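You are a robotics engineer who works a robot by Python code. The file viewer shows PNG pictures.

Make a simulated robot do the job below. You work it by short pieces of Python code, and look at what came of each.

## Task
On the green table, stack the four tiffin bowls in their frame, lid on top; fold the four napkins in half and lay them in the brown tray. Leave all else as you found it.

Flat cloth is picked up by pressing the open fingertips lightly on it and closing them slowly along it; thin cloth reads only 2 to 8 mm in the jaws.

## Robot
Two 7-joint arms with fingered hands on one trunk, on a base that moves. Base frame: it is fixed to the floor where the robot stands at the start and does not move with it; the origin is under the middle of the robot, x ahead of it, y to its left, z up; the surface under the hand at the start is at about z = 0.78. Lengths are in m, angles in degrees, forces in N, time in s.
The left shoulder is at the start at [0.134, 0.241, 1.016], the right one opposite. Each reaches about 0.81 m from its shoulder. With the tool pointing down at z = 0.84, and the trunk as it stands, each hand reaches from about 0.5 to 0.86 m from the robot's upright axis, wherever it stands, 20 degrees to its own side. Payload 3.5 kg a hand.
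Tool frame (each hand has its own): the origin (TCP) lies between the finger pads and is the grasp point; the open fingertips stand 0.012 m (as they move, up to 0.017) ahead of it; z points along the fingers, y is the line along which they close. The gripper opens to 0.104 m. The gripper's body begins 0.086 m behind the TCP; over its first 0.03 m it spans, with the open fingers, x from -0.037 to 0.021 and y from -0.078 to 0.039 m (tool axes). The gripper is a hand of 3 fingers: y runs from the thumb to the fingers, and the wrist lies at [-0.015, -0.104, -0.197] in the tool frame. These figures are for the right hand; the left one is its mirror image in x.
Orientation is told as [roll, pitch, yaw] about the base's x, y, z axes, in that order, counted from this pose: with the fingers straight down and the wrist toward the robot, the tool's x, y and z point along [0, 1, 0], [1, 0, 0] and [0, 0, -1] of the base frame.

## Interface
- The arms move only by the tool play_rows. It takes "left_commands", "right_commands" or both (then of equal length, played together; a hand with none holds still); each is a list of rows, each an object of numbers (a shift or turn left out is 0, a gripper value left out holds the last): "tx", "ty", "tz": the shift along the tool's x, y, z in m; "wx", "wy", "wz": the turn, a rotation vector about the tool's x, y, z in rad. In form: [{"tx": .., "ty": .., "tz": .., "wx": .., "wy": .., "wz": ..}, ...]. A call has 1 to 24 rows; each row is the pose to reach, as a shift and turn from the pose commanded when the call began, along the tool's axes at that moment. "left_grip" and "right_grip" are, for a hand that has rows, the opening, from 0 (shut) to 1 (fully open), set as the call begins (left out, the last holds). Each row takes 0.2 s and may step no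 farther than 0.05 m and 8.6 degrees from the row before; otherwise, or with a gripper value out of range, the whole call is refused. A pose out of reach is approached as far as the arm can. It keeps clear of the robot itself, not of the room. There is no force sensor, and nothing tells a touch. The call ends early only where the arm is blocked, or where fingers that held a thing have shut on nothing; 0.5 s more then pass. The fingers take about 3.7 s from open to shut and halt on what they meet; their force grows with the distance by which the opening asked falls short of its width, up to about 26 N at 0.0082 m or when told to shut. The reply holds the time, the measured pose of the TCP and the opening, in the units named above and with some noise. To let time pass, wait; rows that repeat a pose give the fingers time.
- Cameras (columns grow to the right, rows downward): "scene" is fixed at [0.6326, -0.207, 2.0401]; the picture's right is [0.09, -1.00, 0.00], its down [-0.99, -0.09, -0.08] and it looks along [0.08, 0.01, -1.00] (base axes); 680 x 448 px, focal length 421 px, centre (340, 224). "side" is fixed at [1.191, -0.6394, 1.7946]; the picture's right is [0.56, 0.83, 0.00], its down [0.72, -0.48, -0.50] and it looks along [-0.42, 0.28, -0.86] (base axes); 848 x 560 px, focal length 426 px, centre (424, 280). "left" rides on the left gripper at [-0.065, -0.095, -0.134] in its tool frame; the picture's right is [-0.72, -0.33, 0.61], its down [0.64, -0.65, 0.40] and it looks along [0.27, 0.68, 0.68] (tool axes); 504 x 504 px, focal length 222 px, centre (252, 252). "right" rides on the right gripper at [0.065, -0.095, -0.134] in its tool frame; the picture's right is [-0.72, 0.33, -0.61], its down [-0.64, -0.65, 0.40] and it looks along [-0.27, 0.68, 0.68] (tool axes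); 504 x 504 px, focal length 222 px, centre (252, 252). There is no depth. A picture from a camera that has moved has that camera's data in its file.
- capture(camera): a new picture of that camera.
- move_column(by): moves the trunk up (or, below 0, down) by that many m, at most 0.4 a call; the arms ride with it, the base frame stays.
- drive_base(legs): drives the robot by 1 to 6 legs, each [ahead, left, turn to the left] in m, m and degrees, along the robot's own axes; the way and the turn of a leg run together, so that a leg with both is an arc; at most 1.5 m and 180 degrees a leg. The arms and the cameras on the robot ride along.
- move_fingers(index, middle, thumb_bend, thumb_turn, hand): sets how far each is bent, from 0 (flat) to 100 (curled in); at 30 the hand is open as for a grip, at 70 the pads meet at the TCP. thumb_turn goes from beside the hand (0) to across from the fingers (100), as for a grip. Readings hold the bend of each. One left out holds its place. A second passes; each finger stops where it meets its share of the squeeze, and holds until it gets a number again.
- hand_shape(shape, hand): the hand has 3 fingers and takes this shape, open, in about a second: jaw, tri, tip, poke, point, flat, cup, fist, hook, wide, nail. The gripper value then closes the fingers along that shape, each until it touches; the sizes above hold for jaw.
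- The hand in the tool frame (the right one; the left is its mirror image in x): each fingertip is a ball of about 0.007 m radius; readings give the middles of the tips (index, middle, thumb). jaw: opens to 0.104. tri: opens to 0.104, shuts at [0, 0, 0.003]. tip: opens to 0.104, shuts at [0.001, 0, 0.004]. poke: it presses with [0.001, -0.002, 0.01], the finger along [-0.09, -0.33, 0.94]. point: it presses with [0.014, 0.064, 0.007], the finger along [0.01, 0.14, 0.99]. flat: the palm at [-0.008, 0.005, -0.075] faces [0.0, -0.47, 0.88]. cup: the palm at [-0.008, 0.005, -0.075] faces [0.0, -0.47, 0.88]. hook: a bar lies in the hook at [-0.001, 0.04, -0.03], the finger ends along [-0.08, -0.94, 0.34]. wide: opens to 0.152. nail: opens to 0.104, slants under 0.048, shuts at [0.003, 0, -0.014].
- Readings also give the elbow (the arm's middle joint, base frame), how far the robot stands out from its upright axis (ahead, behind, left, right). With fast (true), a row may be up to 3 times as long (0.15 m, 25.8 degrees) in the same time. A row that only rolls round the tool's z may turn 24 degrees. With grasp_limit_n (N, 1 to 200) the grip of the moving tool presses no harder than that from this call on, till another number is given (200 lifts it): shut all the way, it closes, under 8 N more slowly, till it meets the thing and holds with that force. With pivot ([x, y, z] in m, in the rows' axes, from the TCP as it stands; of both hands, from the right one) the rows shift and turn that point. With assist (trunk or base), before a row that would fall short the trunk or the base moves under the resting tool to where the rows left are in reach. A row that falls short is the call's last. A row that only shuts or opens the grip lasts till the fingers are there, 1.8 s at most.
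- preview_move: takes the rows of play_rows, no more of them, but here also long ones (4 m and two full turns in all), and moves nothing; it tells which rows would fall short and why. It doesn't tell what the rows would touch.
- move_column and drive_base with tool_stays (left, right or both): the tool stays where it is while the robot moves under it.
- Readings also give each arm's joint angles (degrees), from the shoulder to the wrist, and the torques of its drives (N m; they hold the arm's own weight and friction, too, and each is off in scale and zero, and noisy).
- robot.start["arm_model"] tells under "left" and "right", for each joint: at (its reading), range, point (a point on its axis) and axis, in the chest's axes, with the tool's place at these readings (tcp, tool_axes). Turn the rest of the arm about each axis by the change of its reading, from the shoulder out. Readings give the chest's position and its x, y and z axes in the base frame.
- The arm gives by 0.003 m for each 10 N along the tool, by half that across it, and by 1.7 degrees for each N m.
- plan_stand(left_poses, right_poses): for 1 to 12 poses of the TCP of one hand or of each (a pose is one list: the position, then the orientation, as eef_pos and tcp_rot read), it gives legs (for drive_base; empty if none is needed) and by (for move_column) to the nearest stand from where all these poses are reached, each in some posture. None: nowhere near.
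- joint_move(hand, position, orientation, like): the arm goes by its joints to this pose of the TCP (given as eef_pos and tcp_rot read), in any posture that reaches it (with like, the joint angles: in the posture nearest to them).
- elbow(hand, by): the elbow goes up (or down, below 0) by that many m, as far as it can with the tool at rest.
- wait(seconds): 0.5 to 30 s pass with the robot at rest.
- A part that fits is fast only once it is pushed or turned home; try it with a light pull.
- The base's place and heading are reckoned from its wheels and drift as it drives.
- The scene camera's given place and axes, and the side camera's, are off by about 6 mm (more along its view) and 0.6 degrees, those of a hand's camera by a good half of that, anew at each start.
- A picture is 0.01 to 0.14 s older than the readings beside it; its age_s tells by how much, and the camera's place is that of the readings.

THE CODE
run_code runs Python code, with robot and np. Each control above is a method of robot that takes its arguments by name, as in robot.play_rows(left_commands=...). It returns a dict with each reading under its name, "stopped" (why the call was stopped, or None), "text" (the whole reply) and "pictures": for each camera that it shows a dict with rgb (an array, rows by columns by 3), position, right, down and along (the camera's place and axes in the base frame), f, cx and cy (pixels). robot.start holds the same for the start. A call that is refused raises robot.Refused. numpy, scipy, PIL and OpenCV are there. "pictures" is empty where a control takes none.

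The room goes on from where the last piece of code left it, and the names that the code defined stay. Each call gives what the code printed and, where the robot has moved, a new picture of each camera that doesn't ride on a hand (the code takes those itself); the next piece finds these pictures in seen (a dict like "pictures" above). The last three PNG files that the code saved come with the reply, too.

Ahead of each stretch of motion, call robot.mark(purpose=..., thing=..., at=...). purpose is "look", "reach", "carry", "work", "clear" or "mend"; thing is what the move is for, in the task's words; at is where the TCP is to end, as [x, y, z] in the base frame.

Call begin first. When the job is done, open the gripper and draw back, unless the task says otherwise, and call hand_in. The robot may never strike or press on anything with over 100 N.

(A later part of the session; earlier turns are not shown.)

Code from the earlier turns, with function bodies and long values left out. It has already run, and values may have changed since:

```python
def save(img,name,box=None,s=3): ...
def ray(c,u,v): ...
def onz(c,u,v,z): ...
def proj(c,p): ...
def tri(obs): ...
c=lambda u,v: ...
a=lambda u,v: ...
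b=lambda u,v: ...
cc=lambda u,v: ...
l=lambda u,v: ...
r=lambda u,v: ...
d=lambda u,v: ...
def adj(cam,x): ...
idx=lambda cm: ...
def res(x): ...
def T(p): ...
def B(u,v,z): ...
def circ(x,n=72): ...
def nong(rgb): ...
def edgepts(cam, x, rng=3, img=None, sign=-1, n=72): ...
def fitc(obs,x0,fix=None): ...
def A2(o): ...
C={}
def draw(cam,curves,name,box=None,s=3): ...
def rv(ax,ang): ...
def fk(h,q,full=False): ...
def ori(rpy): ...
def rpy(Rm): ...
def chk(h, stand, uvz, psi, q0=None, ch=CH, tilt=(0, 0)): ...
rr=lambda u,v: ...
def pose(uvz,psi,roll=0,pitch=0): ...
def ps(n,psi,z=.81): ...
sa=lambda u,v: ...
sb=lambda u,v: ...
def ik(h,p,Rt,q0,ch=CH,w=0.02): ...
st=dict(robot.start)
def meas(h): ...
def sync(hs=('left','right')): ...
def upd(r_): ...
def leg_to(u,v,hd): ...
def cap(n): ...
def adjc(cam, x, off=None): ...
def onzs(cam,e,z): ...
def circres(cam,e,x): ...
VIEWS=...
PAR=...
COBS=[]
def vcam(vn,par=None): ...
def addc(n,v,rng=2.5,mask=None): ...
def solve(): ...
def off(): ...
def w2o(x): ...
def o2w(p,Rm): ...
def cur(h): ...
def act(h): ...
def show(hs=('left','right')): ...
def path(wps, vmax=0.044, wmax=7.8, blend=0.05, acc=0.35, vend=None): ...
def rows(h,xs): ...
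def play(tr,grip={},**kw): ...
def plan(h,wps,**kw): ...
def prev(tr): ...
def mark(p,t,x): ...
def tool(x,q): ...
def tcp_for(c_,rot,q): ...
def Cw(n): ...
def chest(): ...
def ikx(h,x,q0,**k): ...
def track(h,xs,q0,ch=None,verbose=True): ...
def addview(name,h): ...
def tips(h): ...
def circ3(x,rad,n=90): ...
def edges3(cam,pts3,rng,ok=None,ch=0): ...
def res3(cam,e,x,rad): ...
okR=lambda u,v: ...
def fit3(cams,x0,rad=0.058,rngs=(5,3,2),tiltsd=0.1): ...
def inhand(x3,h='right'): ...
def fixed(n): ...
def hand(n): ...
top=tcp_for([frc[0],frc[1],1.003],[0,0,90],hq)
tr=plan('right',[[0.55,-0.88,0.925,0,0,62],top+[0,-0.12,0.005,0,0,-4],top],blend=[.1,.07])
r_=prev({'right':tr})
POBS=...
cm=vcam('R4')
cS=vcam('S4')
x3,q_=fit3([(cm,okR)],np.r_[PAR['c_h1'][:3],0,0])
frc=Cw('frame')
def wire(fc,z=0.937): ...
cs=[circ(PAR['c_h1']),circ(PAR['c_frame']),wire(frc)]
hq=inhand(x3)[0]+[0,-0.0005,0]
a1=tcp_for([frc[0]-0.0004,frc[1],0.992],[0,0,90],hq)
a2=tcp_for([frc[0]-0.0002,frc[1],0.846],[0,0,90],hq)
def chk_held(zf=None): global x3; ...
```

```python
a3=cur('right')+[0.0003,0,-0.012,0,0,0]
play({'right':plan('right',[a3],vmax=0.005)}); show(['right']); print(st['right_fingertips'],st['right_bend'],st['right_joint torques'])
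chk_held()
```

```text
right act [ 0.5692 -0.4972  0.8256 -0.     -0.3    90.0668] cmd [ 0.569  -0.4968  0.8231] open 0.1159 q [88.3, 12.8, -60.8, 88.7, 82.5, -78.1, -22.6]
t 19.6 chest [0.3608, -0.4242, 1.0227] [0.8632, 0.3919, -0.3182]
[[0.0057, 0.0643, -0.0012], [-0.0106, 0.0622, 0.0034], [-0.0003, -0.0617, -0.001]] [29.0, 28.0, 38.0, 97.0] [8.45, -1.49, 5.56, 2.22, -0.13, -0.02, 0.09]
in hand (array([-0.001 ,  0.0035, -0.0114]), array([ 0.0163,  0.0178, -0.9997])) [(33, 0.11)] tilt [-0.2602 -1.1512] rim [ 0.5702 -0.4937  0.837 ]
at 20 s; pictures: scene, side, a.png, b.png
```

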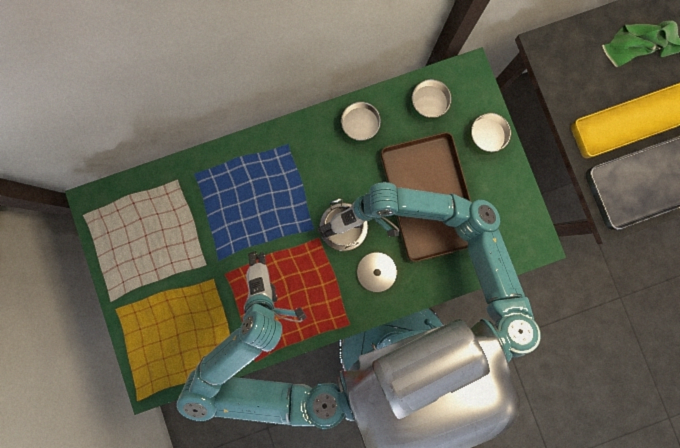

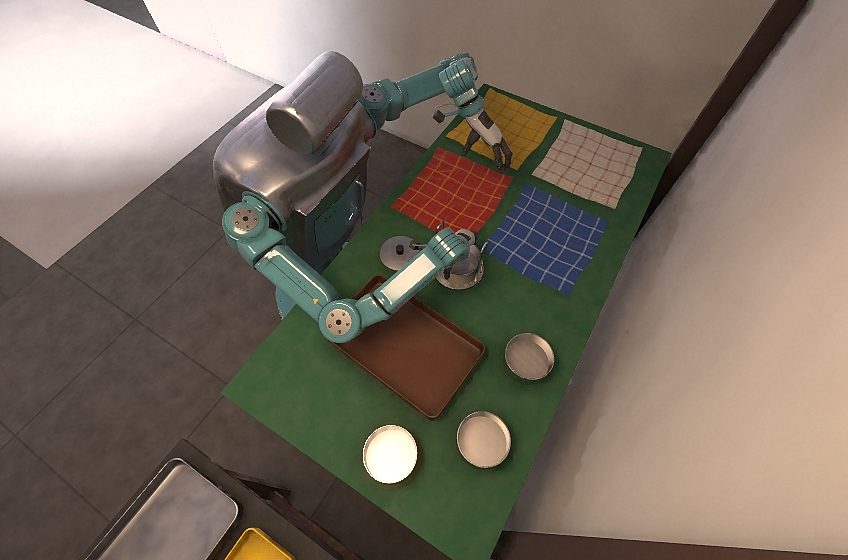

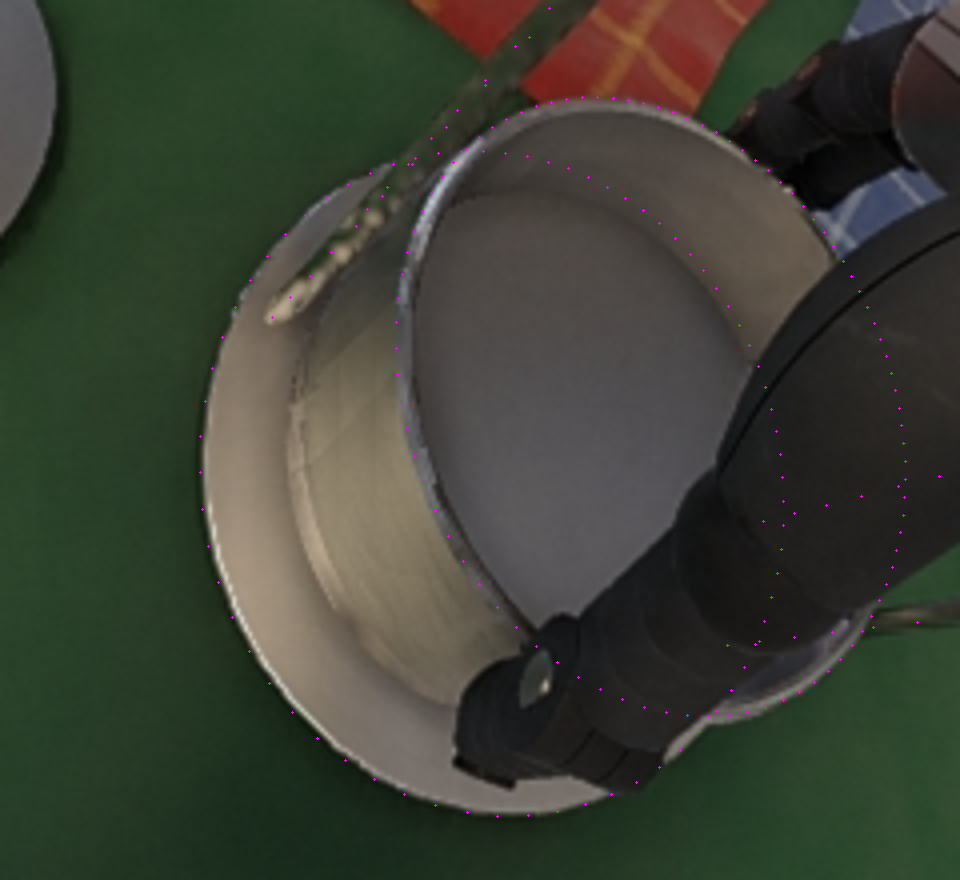

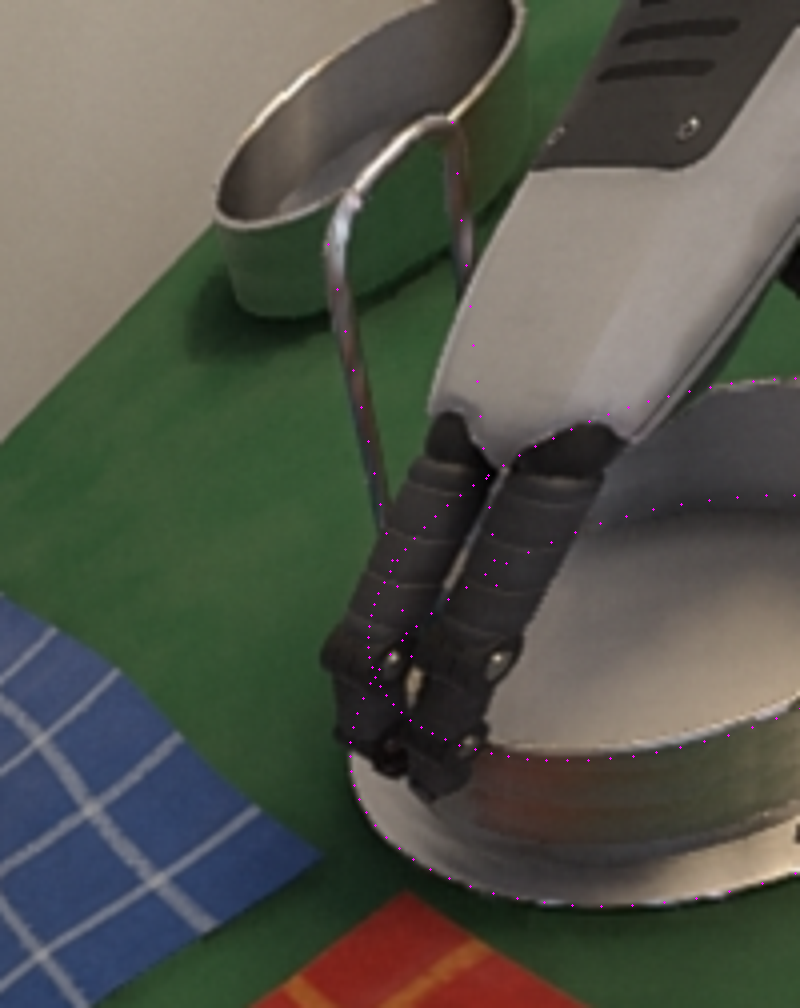

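```python
GQ=[-0.0012,0.003,-0.0125]
c0=cur('right')
mark('clear','first tiffin bowl',c0+[0,0,0.06,0,0,0])
play({'right':[c0+[0,0,0.002,0,0,0]]*3},grip={'right':0.92}); print(st['right_opening'])
g3=tcp_for(Cw('b3'),[0,0,35],GQ)
tr=plan('right',[c0+[0,0,0.075,0,0,0],c0+[0,-0.16,0.11,0,0,0],g3+[0,0,0.10,0,0,0],g3+[0,0,0.035,0,0,0]],blend=[.03,.06,.05])
r_=prev({'right':tr})
def refine(n,x0=None,rad=0.058):
    cm=hand('right'); x,q_=fit3([(cm,okR)],np.r_[PAR['c_'+n][:3],0,0],rad=rad,tiltsd=0.002); print(n,'seen',T(x[:3]),'model',Cw(n),q_)
    draw(cm,[circ3(x,rad),tips('right')],'a.png',(100,160,380,450),3); return T(x[:3])
if 'every row' in r_['text'] and st['right_opening']>0.13:
    mark('reach','second tiffin bowl',g3)
    play({'right':tr}); show(['right']); s3=refine('b3')
    def stackfit(z,rad=0.058):
        cS=fixed('scene'); cD=fixed('side'); cL=hand('left')
        x,q_=fit3([(cS,None),(cD,None),(cL,None)],np.r_[B(frc[0],frc[1],z),0,0],rad=rad,rngs=(3,2,1.5)); print('stack',T(x[:3]),np.degrees(x[3:]),q_)
        cs=[circ3(x,rad),circ(PAR['c_frame'])]
        draw(cL,cs,'b.png',(304,0,504,252),4); draw(cD,cs,'c.png',(410,190,510,300),8); return x
    k1=stackfit(0.837)
```

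```text
0.1345
18 rows; every row is in reach
right fingertips at the last pose, as now bent (base frame): [[1.066, -0.549, 0.86], [1.08, -0.558, 0.857], [0.995, -0.681, 0.857]]
right act [ 0.6803 -1.0028  0.8512  0.1    -0.2    35.0668] cmd [ 0.6803 -1.0017  0.8515] open 0.1402 q [84.6, 57.3, -39.2, 64.0, 86.6, -80.6, -36.7]
t 24.7 chest [0.3612, -0.4241, 1.0224] [0.863, 0.3918, -0.3189]
b3 seen [ 0.6843 -1.0009  0.8277] model [ 0.6835 -1.0009  0.829 ] [(52, 0.11)]
stack [ 0.5707 -0.4958  0.8369] [-0.2083 -0.1862] [(44, 0.19), (57, 0.28), (58, 0.19)]
at 25 s; pictures: scene, side, a.png, b.png, c.png
```

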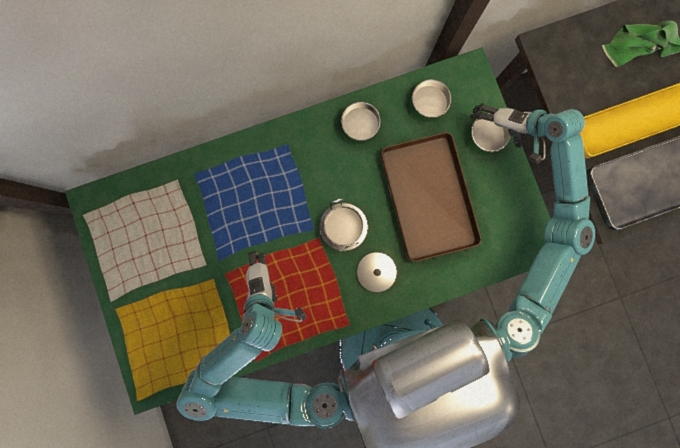

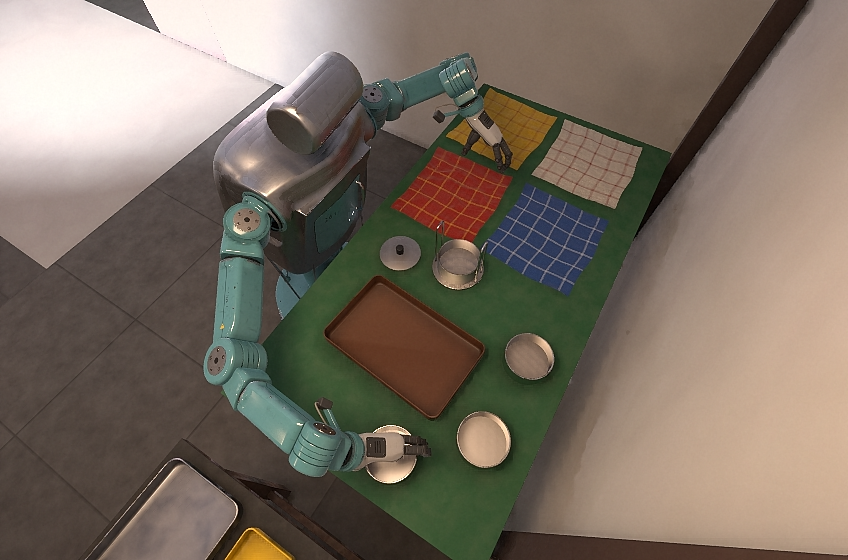

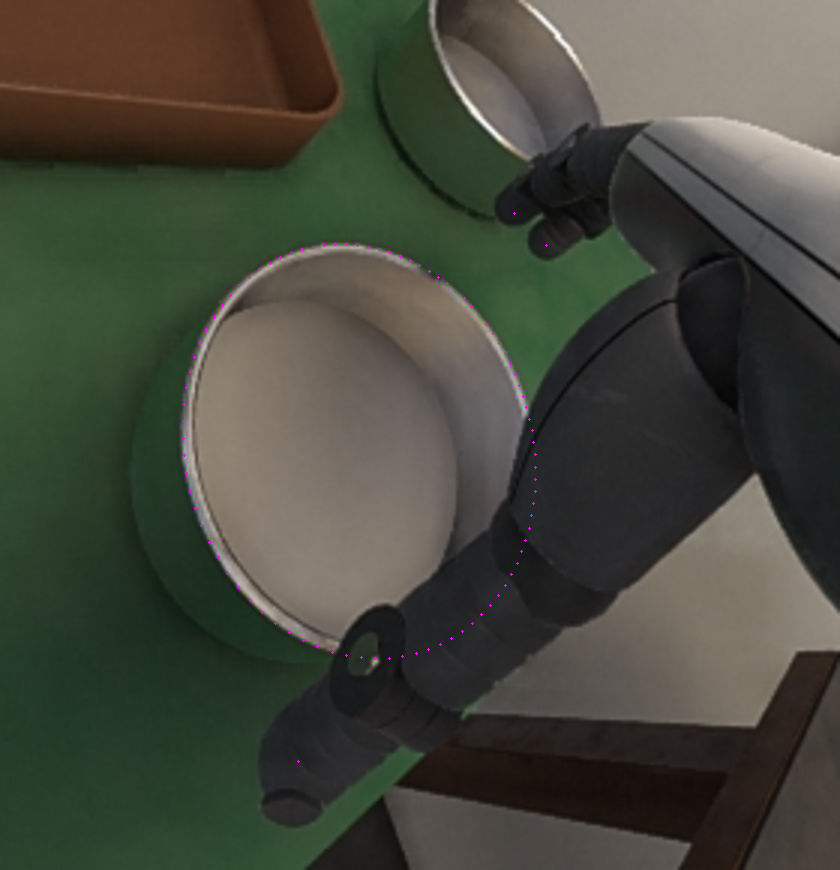

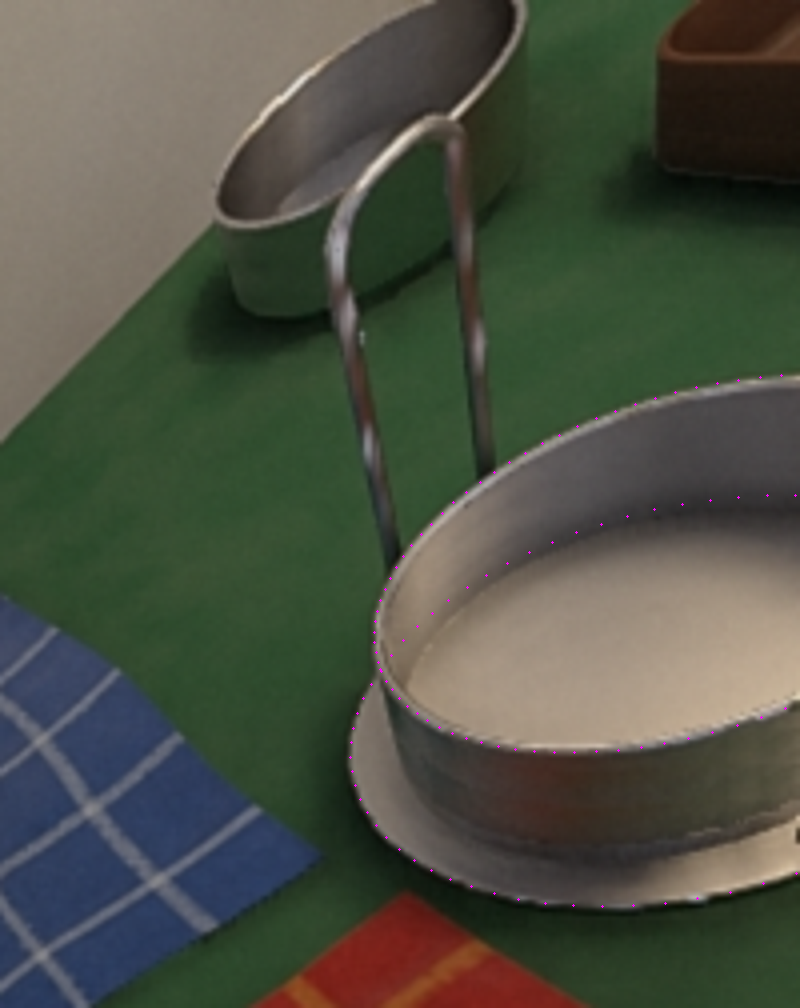

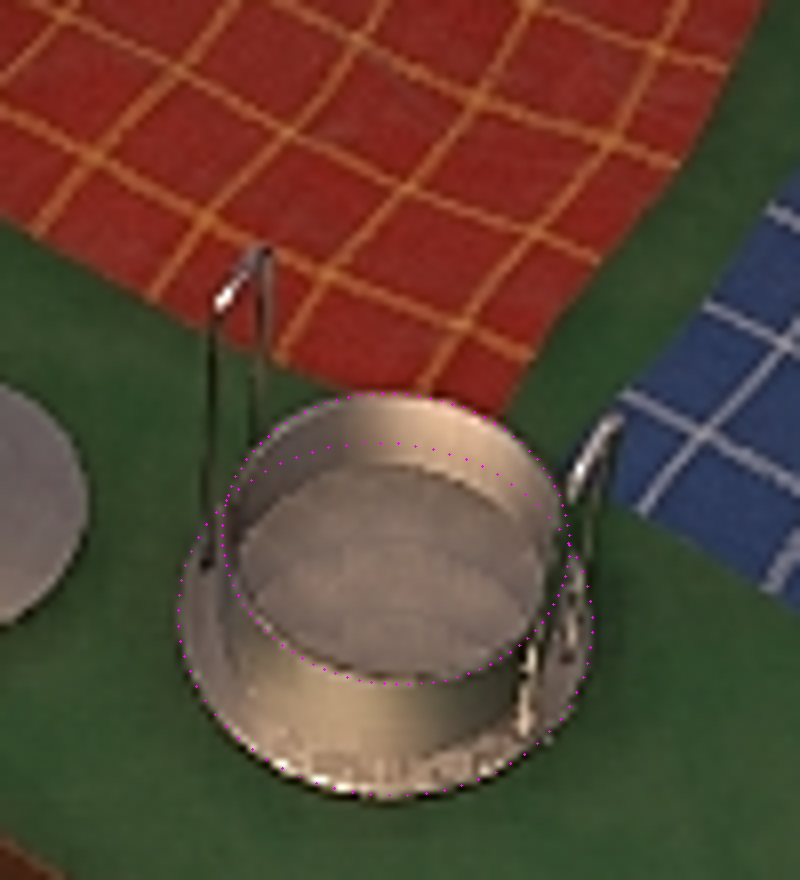

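```python
def grasp(g,thing):
    mark('reach',thing,g)
    play({'right':plan('right',[g],acc=0.25)})
    play({'right':[g]},grip={'right':0},grasp_limit_n=10)
    print('open',st['right_opening'],st['right_bend']); return 0.108<st['right_opening']<0.12
def carry(g,vias,thing,zrim):
    global hq
    hq=np.array([-0.0012,0.003,-0.011])
    top=tcp_for([frc[0],frc[1],1.0],[0,0,90],hq)
    tr=plan('right',[g+[0,0,0.06,0,0,0]]+vias+[top+[0,-0.12,0.005,0,0,-4],top],blend=[.035]+[.1]*len(vias)+[.07])
    r_=prev({'right':tr})
    if 'every row' not in r_['text']: return False
    mark('carry',thing,[frc[0],frc[1],zrim-0.011]); play({'right':tr}); show(['right']); print(st['right_bend']); chk_held(); return True
g3=tcp_for([s3[0],s3[1],0.8285],[0,0,35],GQ)
if grasp(g3,'second tiffin bowl'): carry(g3,[],'second tiffin bowl',0.88)
```

```text
open 0.1151 [28.0, 28.0, 38.0, 97.0]
16 rows; every row is in reach
right fingertips at the last pose, as now bent (base frame): [[0.689, -0.149, 0.989], [0.706, -0.145, 0.986], [0.748, -0.263, 0.99]]
right act [ 0.5691 -0.4982  0.9884  0.2     0.     89.6668] cmd [ 0.5688 -0.4978  0.989 ] open 0.1163 q [106.9, 6.9, -52.2, 78.8, 92.6, -91.4, -17.5]
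t 31.5 chest [0.3612, -0.4241, 1.0227] [0.8631, 0.3919, -0.3186]
[28.0, 28.0, 38.0, 97.0]
in hand (array([-0.001 ,  0.003 , -0.0132]), array([-0.0052,  0.0076, -1.    ])) [(50, 0.09)] tilt [-0.6029  0.2717] rim [ 0.5702 -0.4952  1.0016]
at 31 s; pictures: scene, side, a.png, b.png
```

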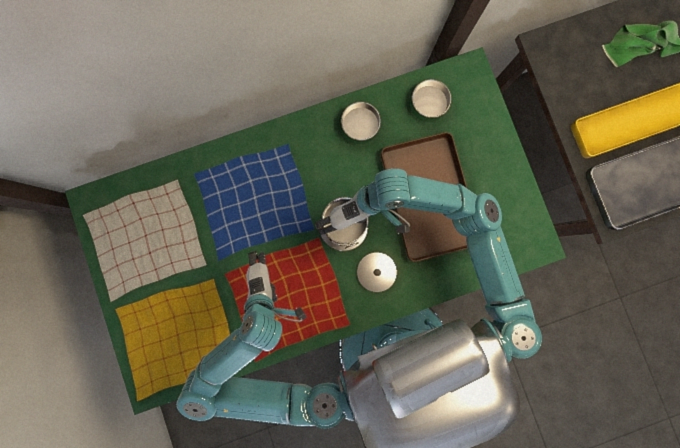

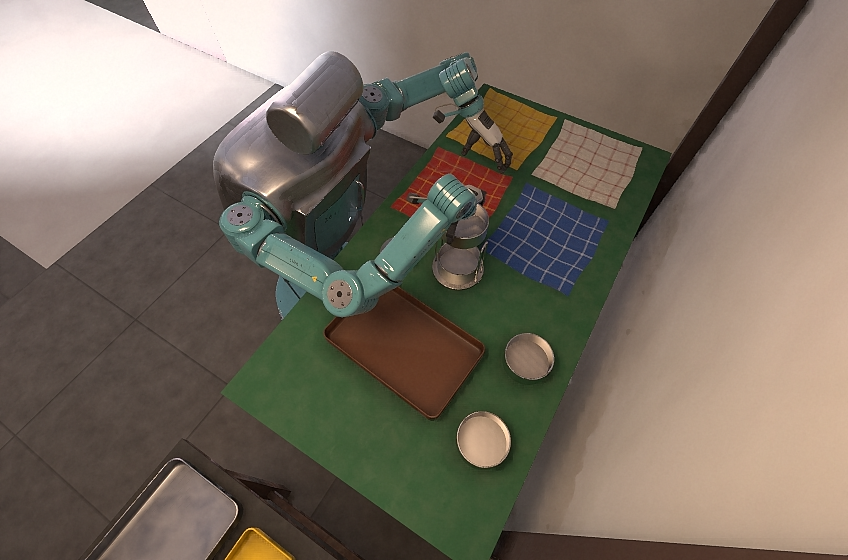

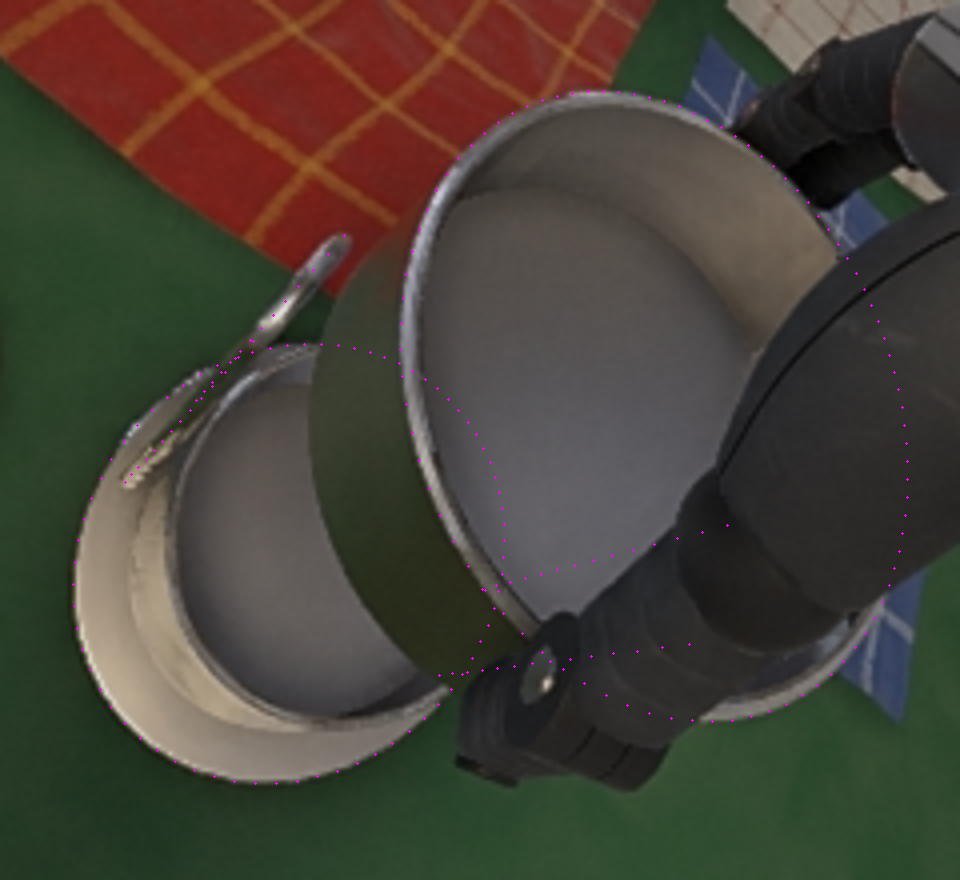

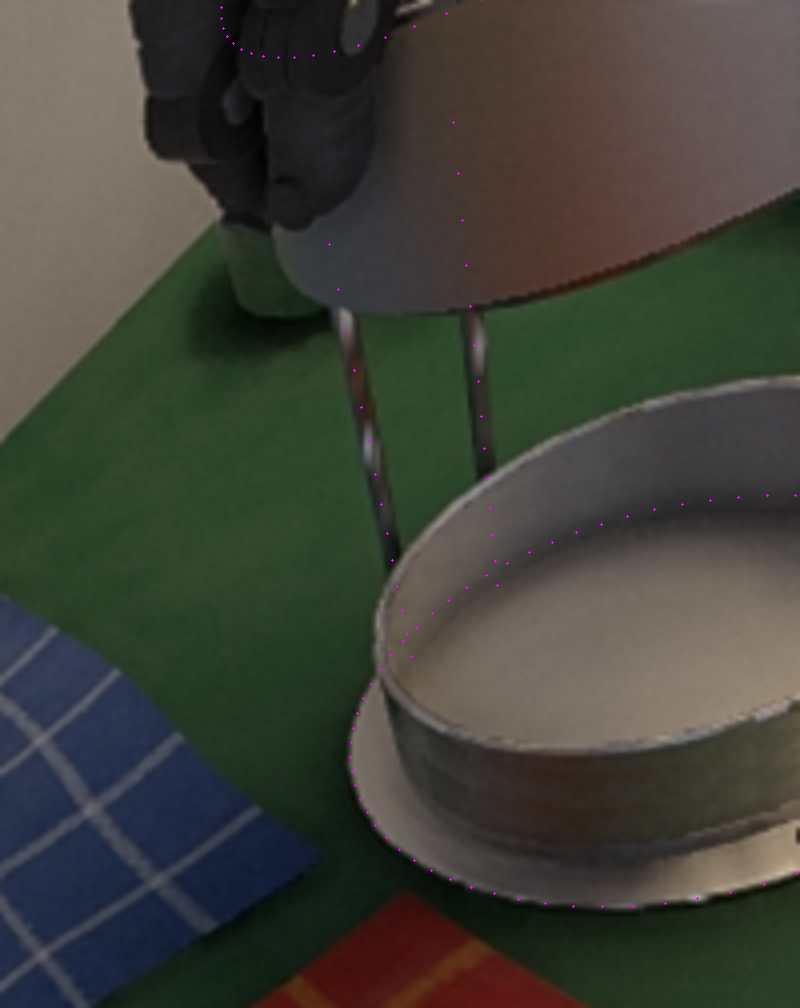

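```python
def lower(zrim,aim=(0.5702,-0.4950)):
    global hq
    hq=inhand(x3)[0]; a2=tcp_for([aim[0]-0.0003,aim[1]+0.0004,zrim],[0,0,90],hq); c0=cur('right')
    a1=a2.copy(); a1[2]=c0[2]-0.008
    play({'right':plan('right',[a1,a2],vmax=0.02,blend=0.004,acc=0.3,vend=0.08)}); show(['right']); print(st['right_bend'],st['right_joint torques']); chk_held()
lower(0.877)
```

```text
right act [ 0.5694 -0.4983  0.8669  0.     -0.3    90.1668] cmd [ 0.5689 -0.4976  0.8638] open 0.1151 q [92.5, 11.9, -58.5, 88.0, 85.3, -81.6, -20.8]
t 34.8 chest [0.3608, -0.4243, 1.0228] [0.8632, 0.392, -0.3181]
[28.0, 28.0, 38.0, 97.0] [8.2, -1.57, 4.94, 1.98, -0.23, -0.05, 0.08]
in hand (array([-0.001,  0.003, -0.013]), array([-0.0057,  0.0132, -0.9999])) [(44, 0.1)] tilt [-0.5499  0.1028] rim [ 0.5703 -0.4954  0.8799]
at 35 s; pictures: scene, side, a.png, b.png
```

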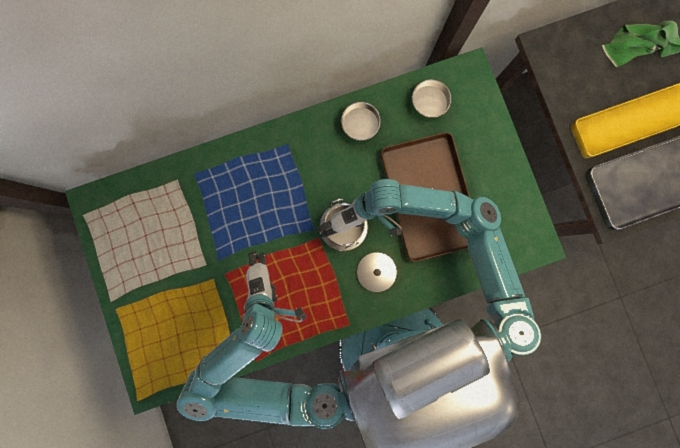

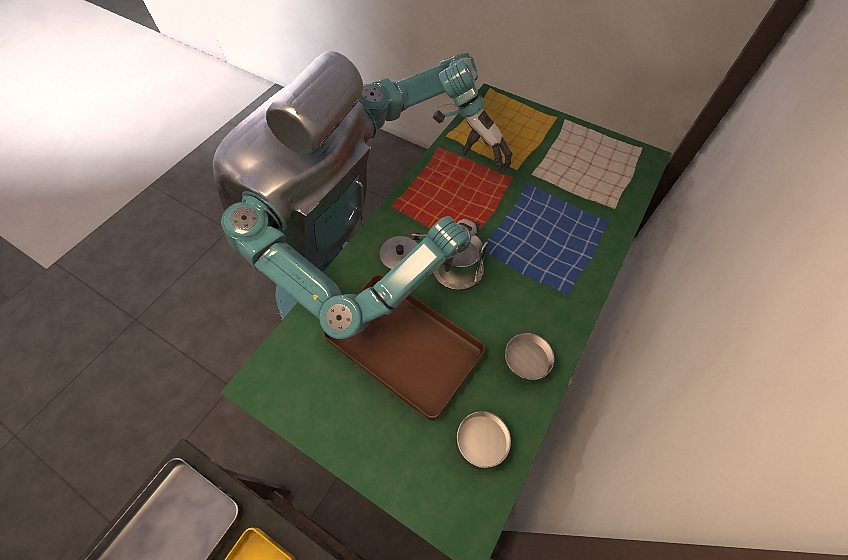

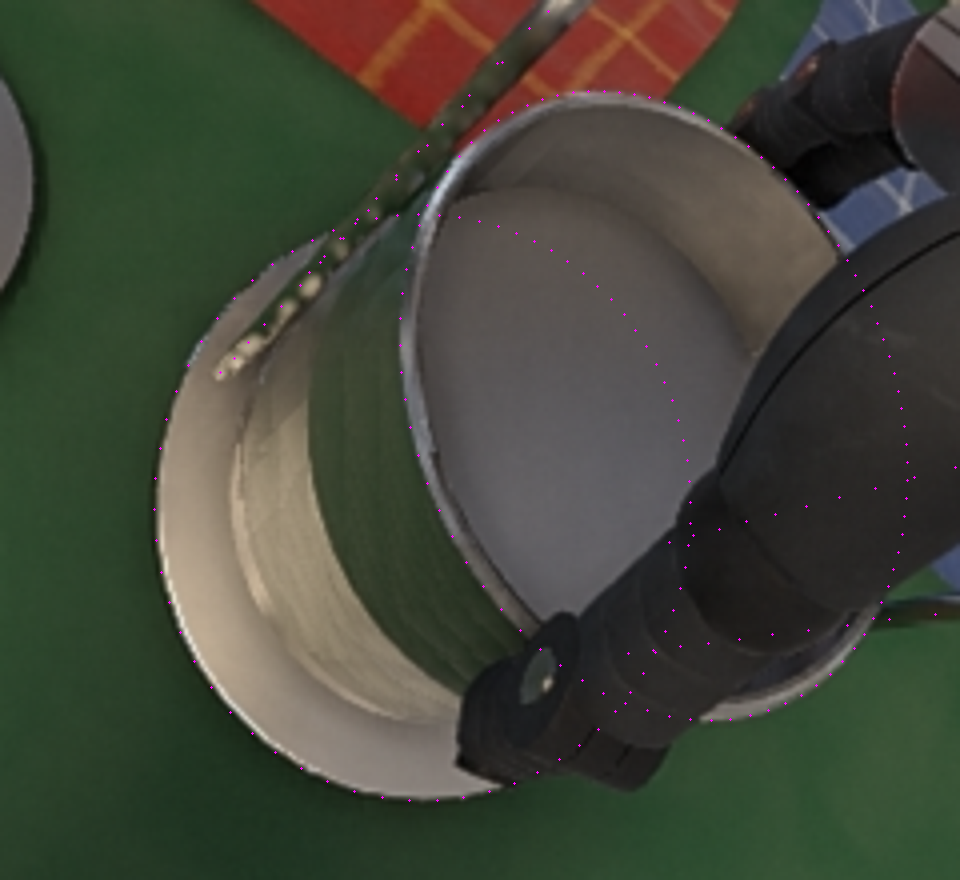

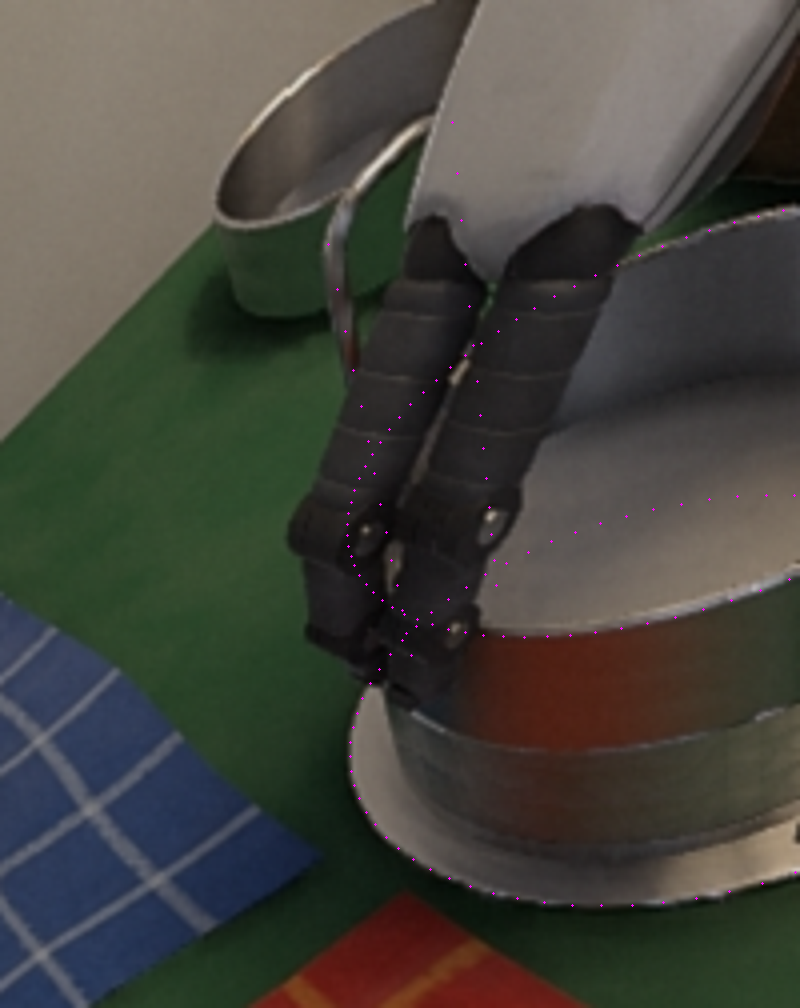

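```python
c0=cur('right')
for n in('b2','b1'):
  for psi in(-10,0,10,20):
    g=tcp_for(Cw(n),[0,0,psi],GQ)
    tr=plan('right',[c0+[0,0,0.075,0,0,0],c0+[0,-0.16,0.09,0,0,0],g+[-0.02,0,0.09,0,0,0],g+[0,0,0.04,0,0,0],g],blend=[.03,.06,.05,.01])
    print(n,psi,end=' '); r_=robot.preview_move(right_commands=rows('right',tr[np.linspace(0,len(tr)-1,min(24,len(tr))).round().astype(int)])); print(r_['text'].split('\n')[0]); q,e,m=ikx('right',g,st['right_joint angles']); print(np.round(q),round(e*1000))
```

```text
b2 -10 every row is in reach
[ 96.  21. -48.  37.  41. -66.  19.] 0
b2 0 every row is in reach
[ 97.  22. -47.  34.  49. -64.   4.] 0
b2 10 every row is in reach
[101.  20. -49.  24.  60. -61. -13.] 0
b2 20 right hand would fall short: row 17, 18, 19 (row 17: the arm is stretched; short by 0.031 m and 0.0 degrees; the last pose is in reach with the trunk moved by -0.05 m; with assist the robot looks for a place from which the rows are in reach)
[104.  16. -40.  11.  60. -62. -33.] 6
b1 -10 right hand would fall short: row 20, 21, 22 (row 20: the arm is stretched; short by 0.009 m and 0.0 degrees; the last pose is in reach with the trunk moved by -0.05 m; with assist the robot looks for a place from which the rows are in reach)
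[108.  -9. -83.  11.  62. -59.  36.] 3
b1 0 every row is in reach
[107.  -7. -81.  11.  68. -56.  22.] 0
b1 10 every row is in reach
[107.  -5. -79.  11.  74. -54.   8.] 0
b1 20 right hand would fall short: row 16, 17, 18 (row 16: the arm is stretched; short by 0.015 m and 0.0 degrees; the last pose is in reach with the trunk moved by -0.05 m; with assist the robot looks for a place from which the rows are in reach)
[107.  -4. -78.  11.  82. -54.  -7.] 4
at 35 s; pictures: scene, side
```

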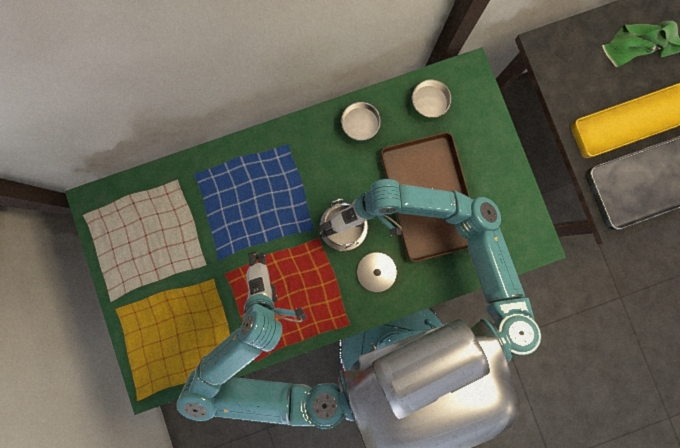

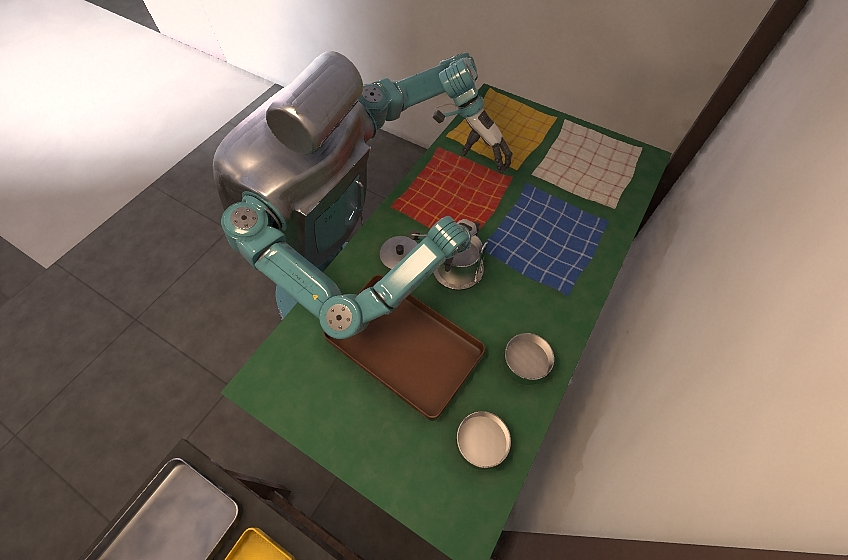

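```python
def next_bowl(n,psi,prev_thing,thing,zs,up=0.09,back=0.0):
    c0=cur('right')
    mark('clear',prev_thing,c0+[0,0,0.06,0,0,0])
    play({'right':[c0+[0,0,0.002,0,0,0]]*3},grip={'right':0.92}); print(st['right_opening'])
    g=tcp_for(Cw(n),[0,0,psi],GQ); zz=max(0.96,c0[2]+0.07)
    w1=c0.copy(); w1[2]=c0[2]+0.07; w2=c0+[0,-0.16,0,0,0,0]; w2[2]=zz
    tr=plan('right',[w1,w2,g+[-back,0,up,0,0,0],g+[0,0,0.035,0,0,0]],blend=[.03,.06,.05])
    r_=prev({'right':tr})
    if 'every row' in r_['text'] and st['right_opening']>0.128:
        mark('reach',thing,g); play({'right':tr}); show(['right']); s=refine(n); stackfit(zs); return s
s2=next_bowl('b2',0,'second tiffin bowl','third tiffin bowl',0.88,back=0.01)
```

```text
0.141
20 rows; every row is in reach
right fingertips at the last pose, as now bent (base frame): [[1.187, -0.394, 0.862], [1.193, -0.411, 0.858], [1.05, -0.464, 0.859]]
right act [ 0.8366 -0.8701  0.8511  0.1     0.     -0.2332] cmd [ 0.8361 -0.8701  0.8514] open 0.1417 q [102.6, 22.8, -54.3, 33.1, 55.2, -65.7, 5.3]
t 40.3 chest [0.3612, -0.4238, 1.0222] [0.863, 0.3918, -0.3191]
b2 seen [ 0.84   -0.8717  0.829 ] model [ 0.8391 -0.8713  0.8289] [(51, 0.09)]
stack [ 0.5708 -0.4955  0.8801] [-0.4885 -0.0851] [(67, 0.21), (72, 0.19), (55, 0.15)]
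at 40 s; pictures: scene, side, a.png, b.png, c.png
```

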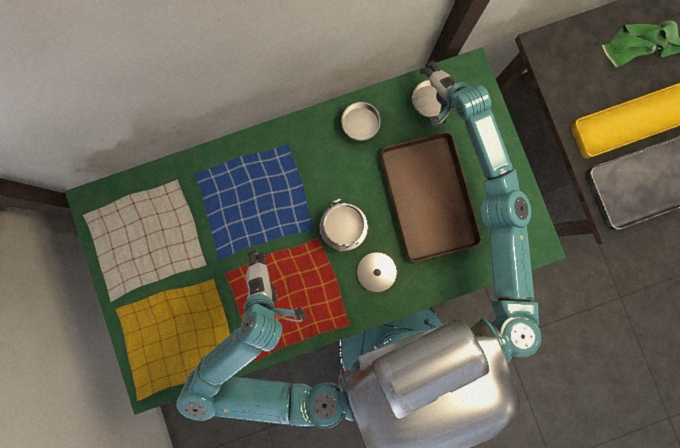

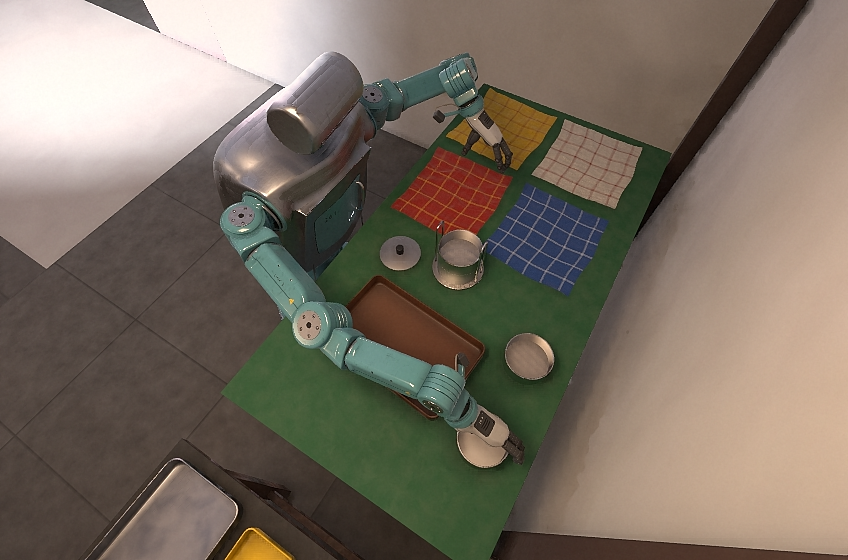

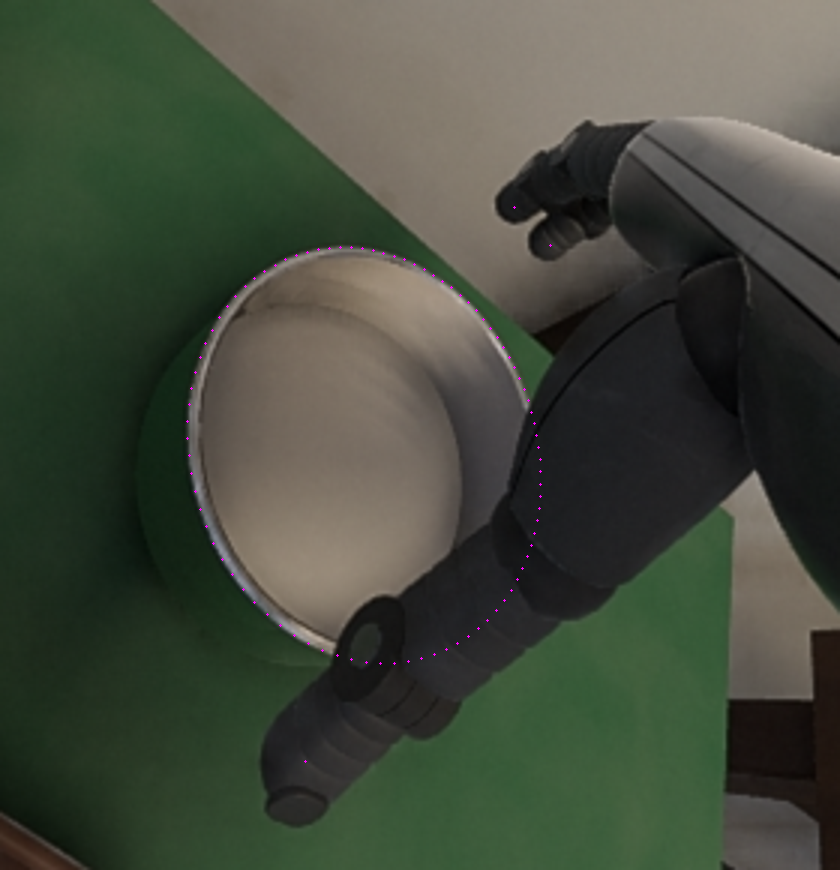

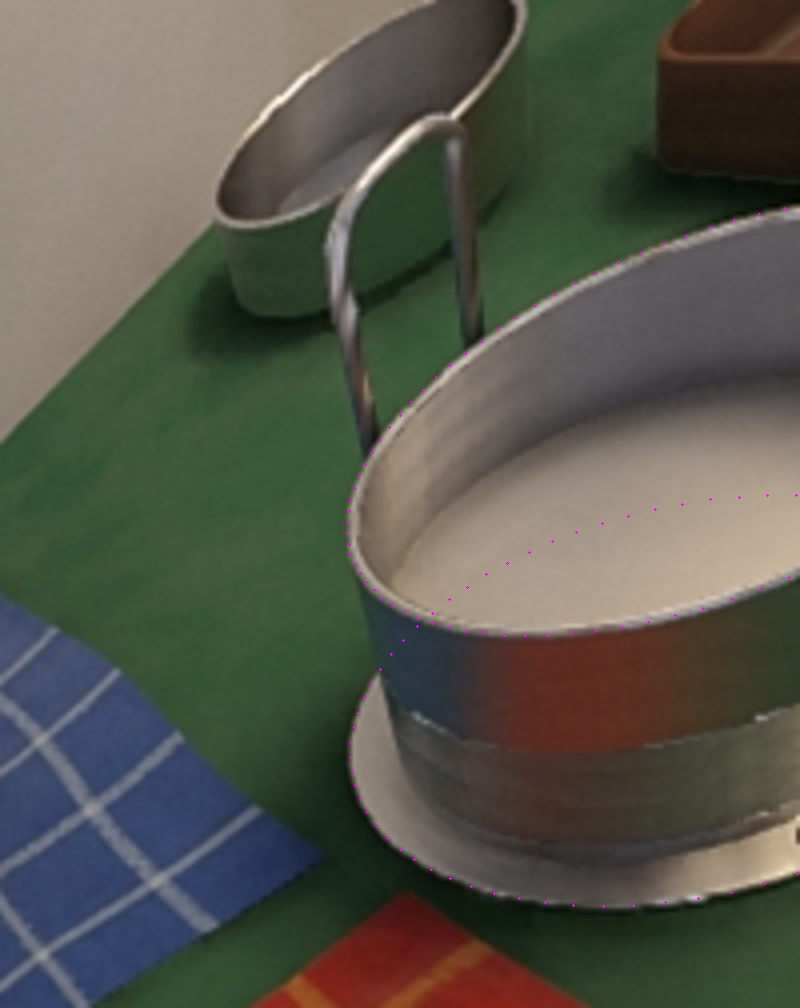

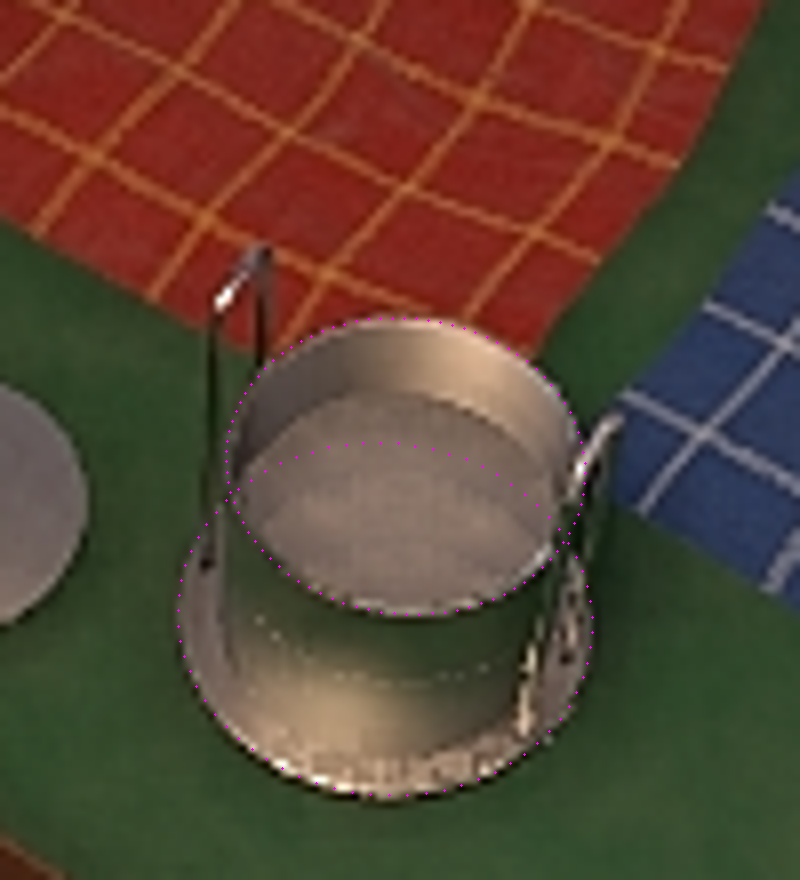

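```python
g2=tcp_for([s2[0],s2[1],0.8285],[0,0,0],GQ)
if grasp(g2,'third tiffin bowl'): carry(g2,[[0.70,-0.78,0.95,0,0,35]],'third tiffin bowl',0.923)
```

```text
open 0.1144 [29.0, 28.0, 38.0, 97.0]
17 rows; every row is in reach
right fingertips at the last pose, as now bent (base frame): [[0.689, -0.15, 0.989], [0.705, -0.145, 0.985], [0.747, -0.263, 0.989]]
right act [ 0.569  -0.4977  0.988   0.1     0.     90.0668] cmd [ 0.5688 -0.4978  0.989 ] open 0.1148 q [107.4, 7.1, -52.9, 78.7, 93.4, -90.9, -18.0]
t 47.5 chest [0.3615, -0.424, 1.0219] [0.8628, 0.3917, -0.3195]
[29.0, 29.0, 17.0, 97.0]
in hand (array([-0.0005,  0.0016, -0.0109]), array([-0.0164,  0.0338, -0.9993])) [(47, 0.1)] tilt [-2.1951  0.1342] rim [ 0.5695 -0.4961  0.9989]
at 47 s; pictures: scene, side, a.png, b.png
```

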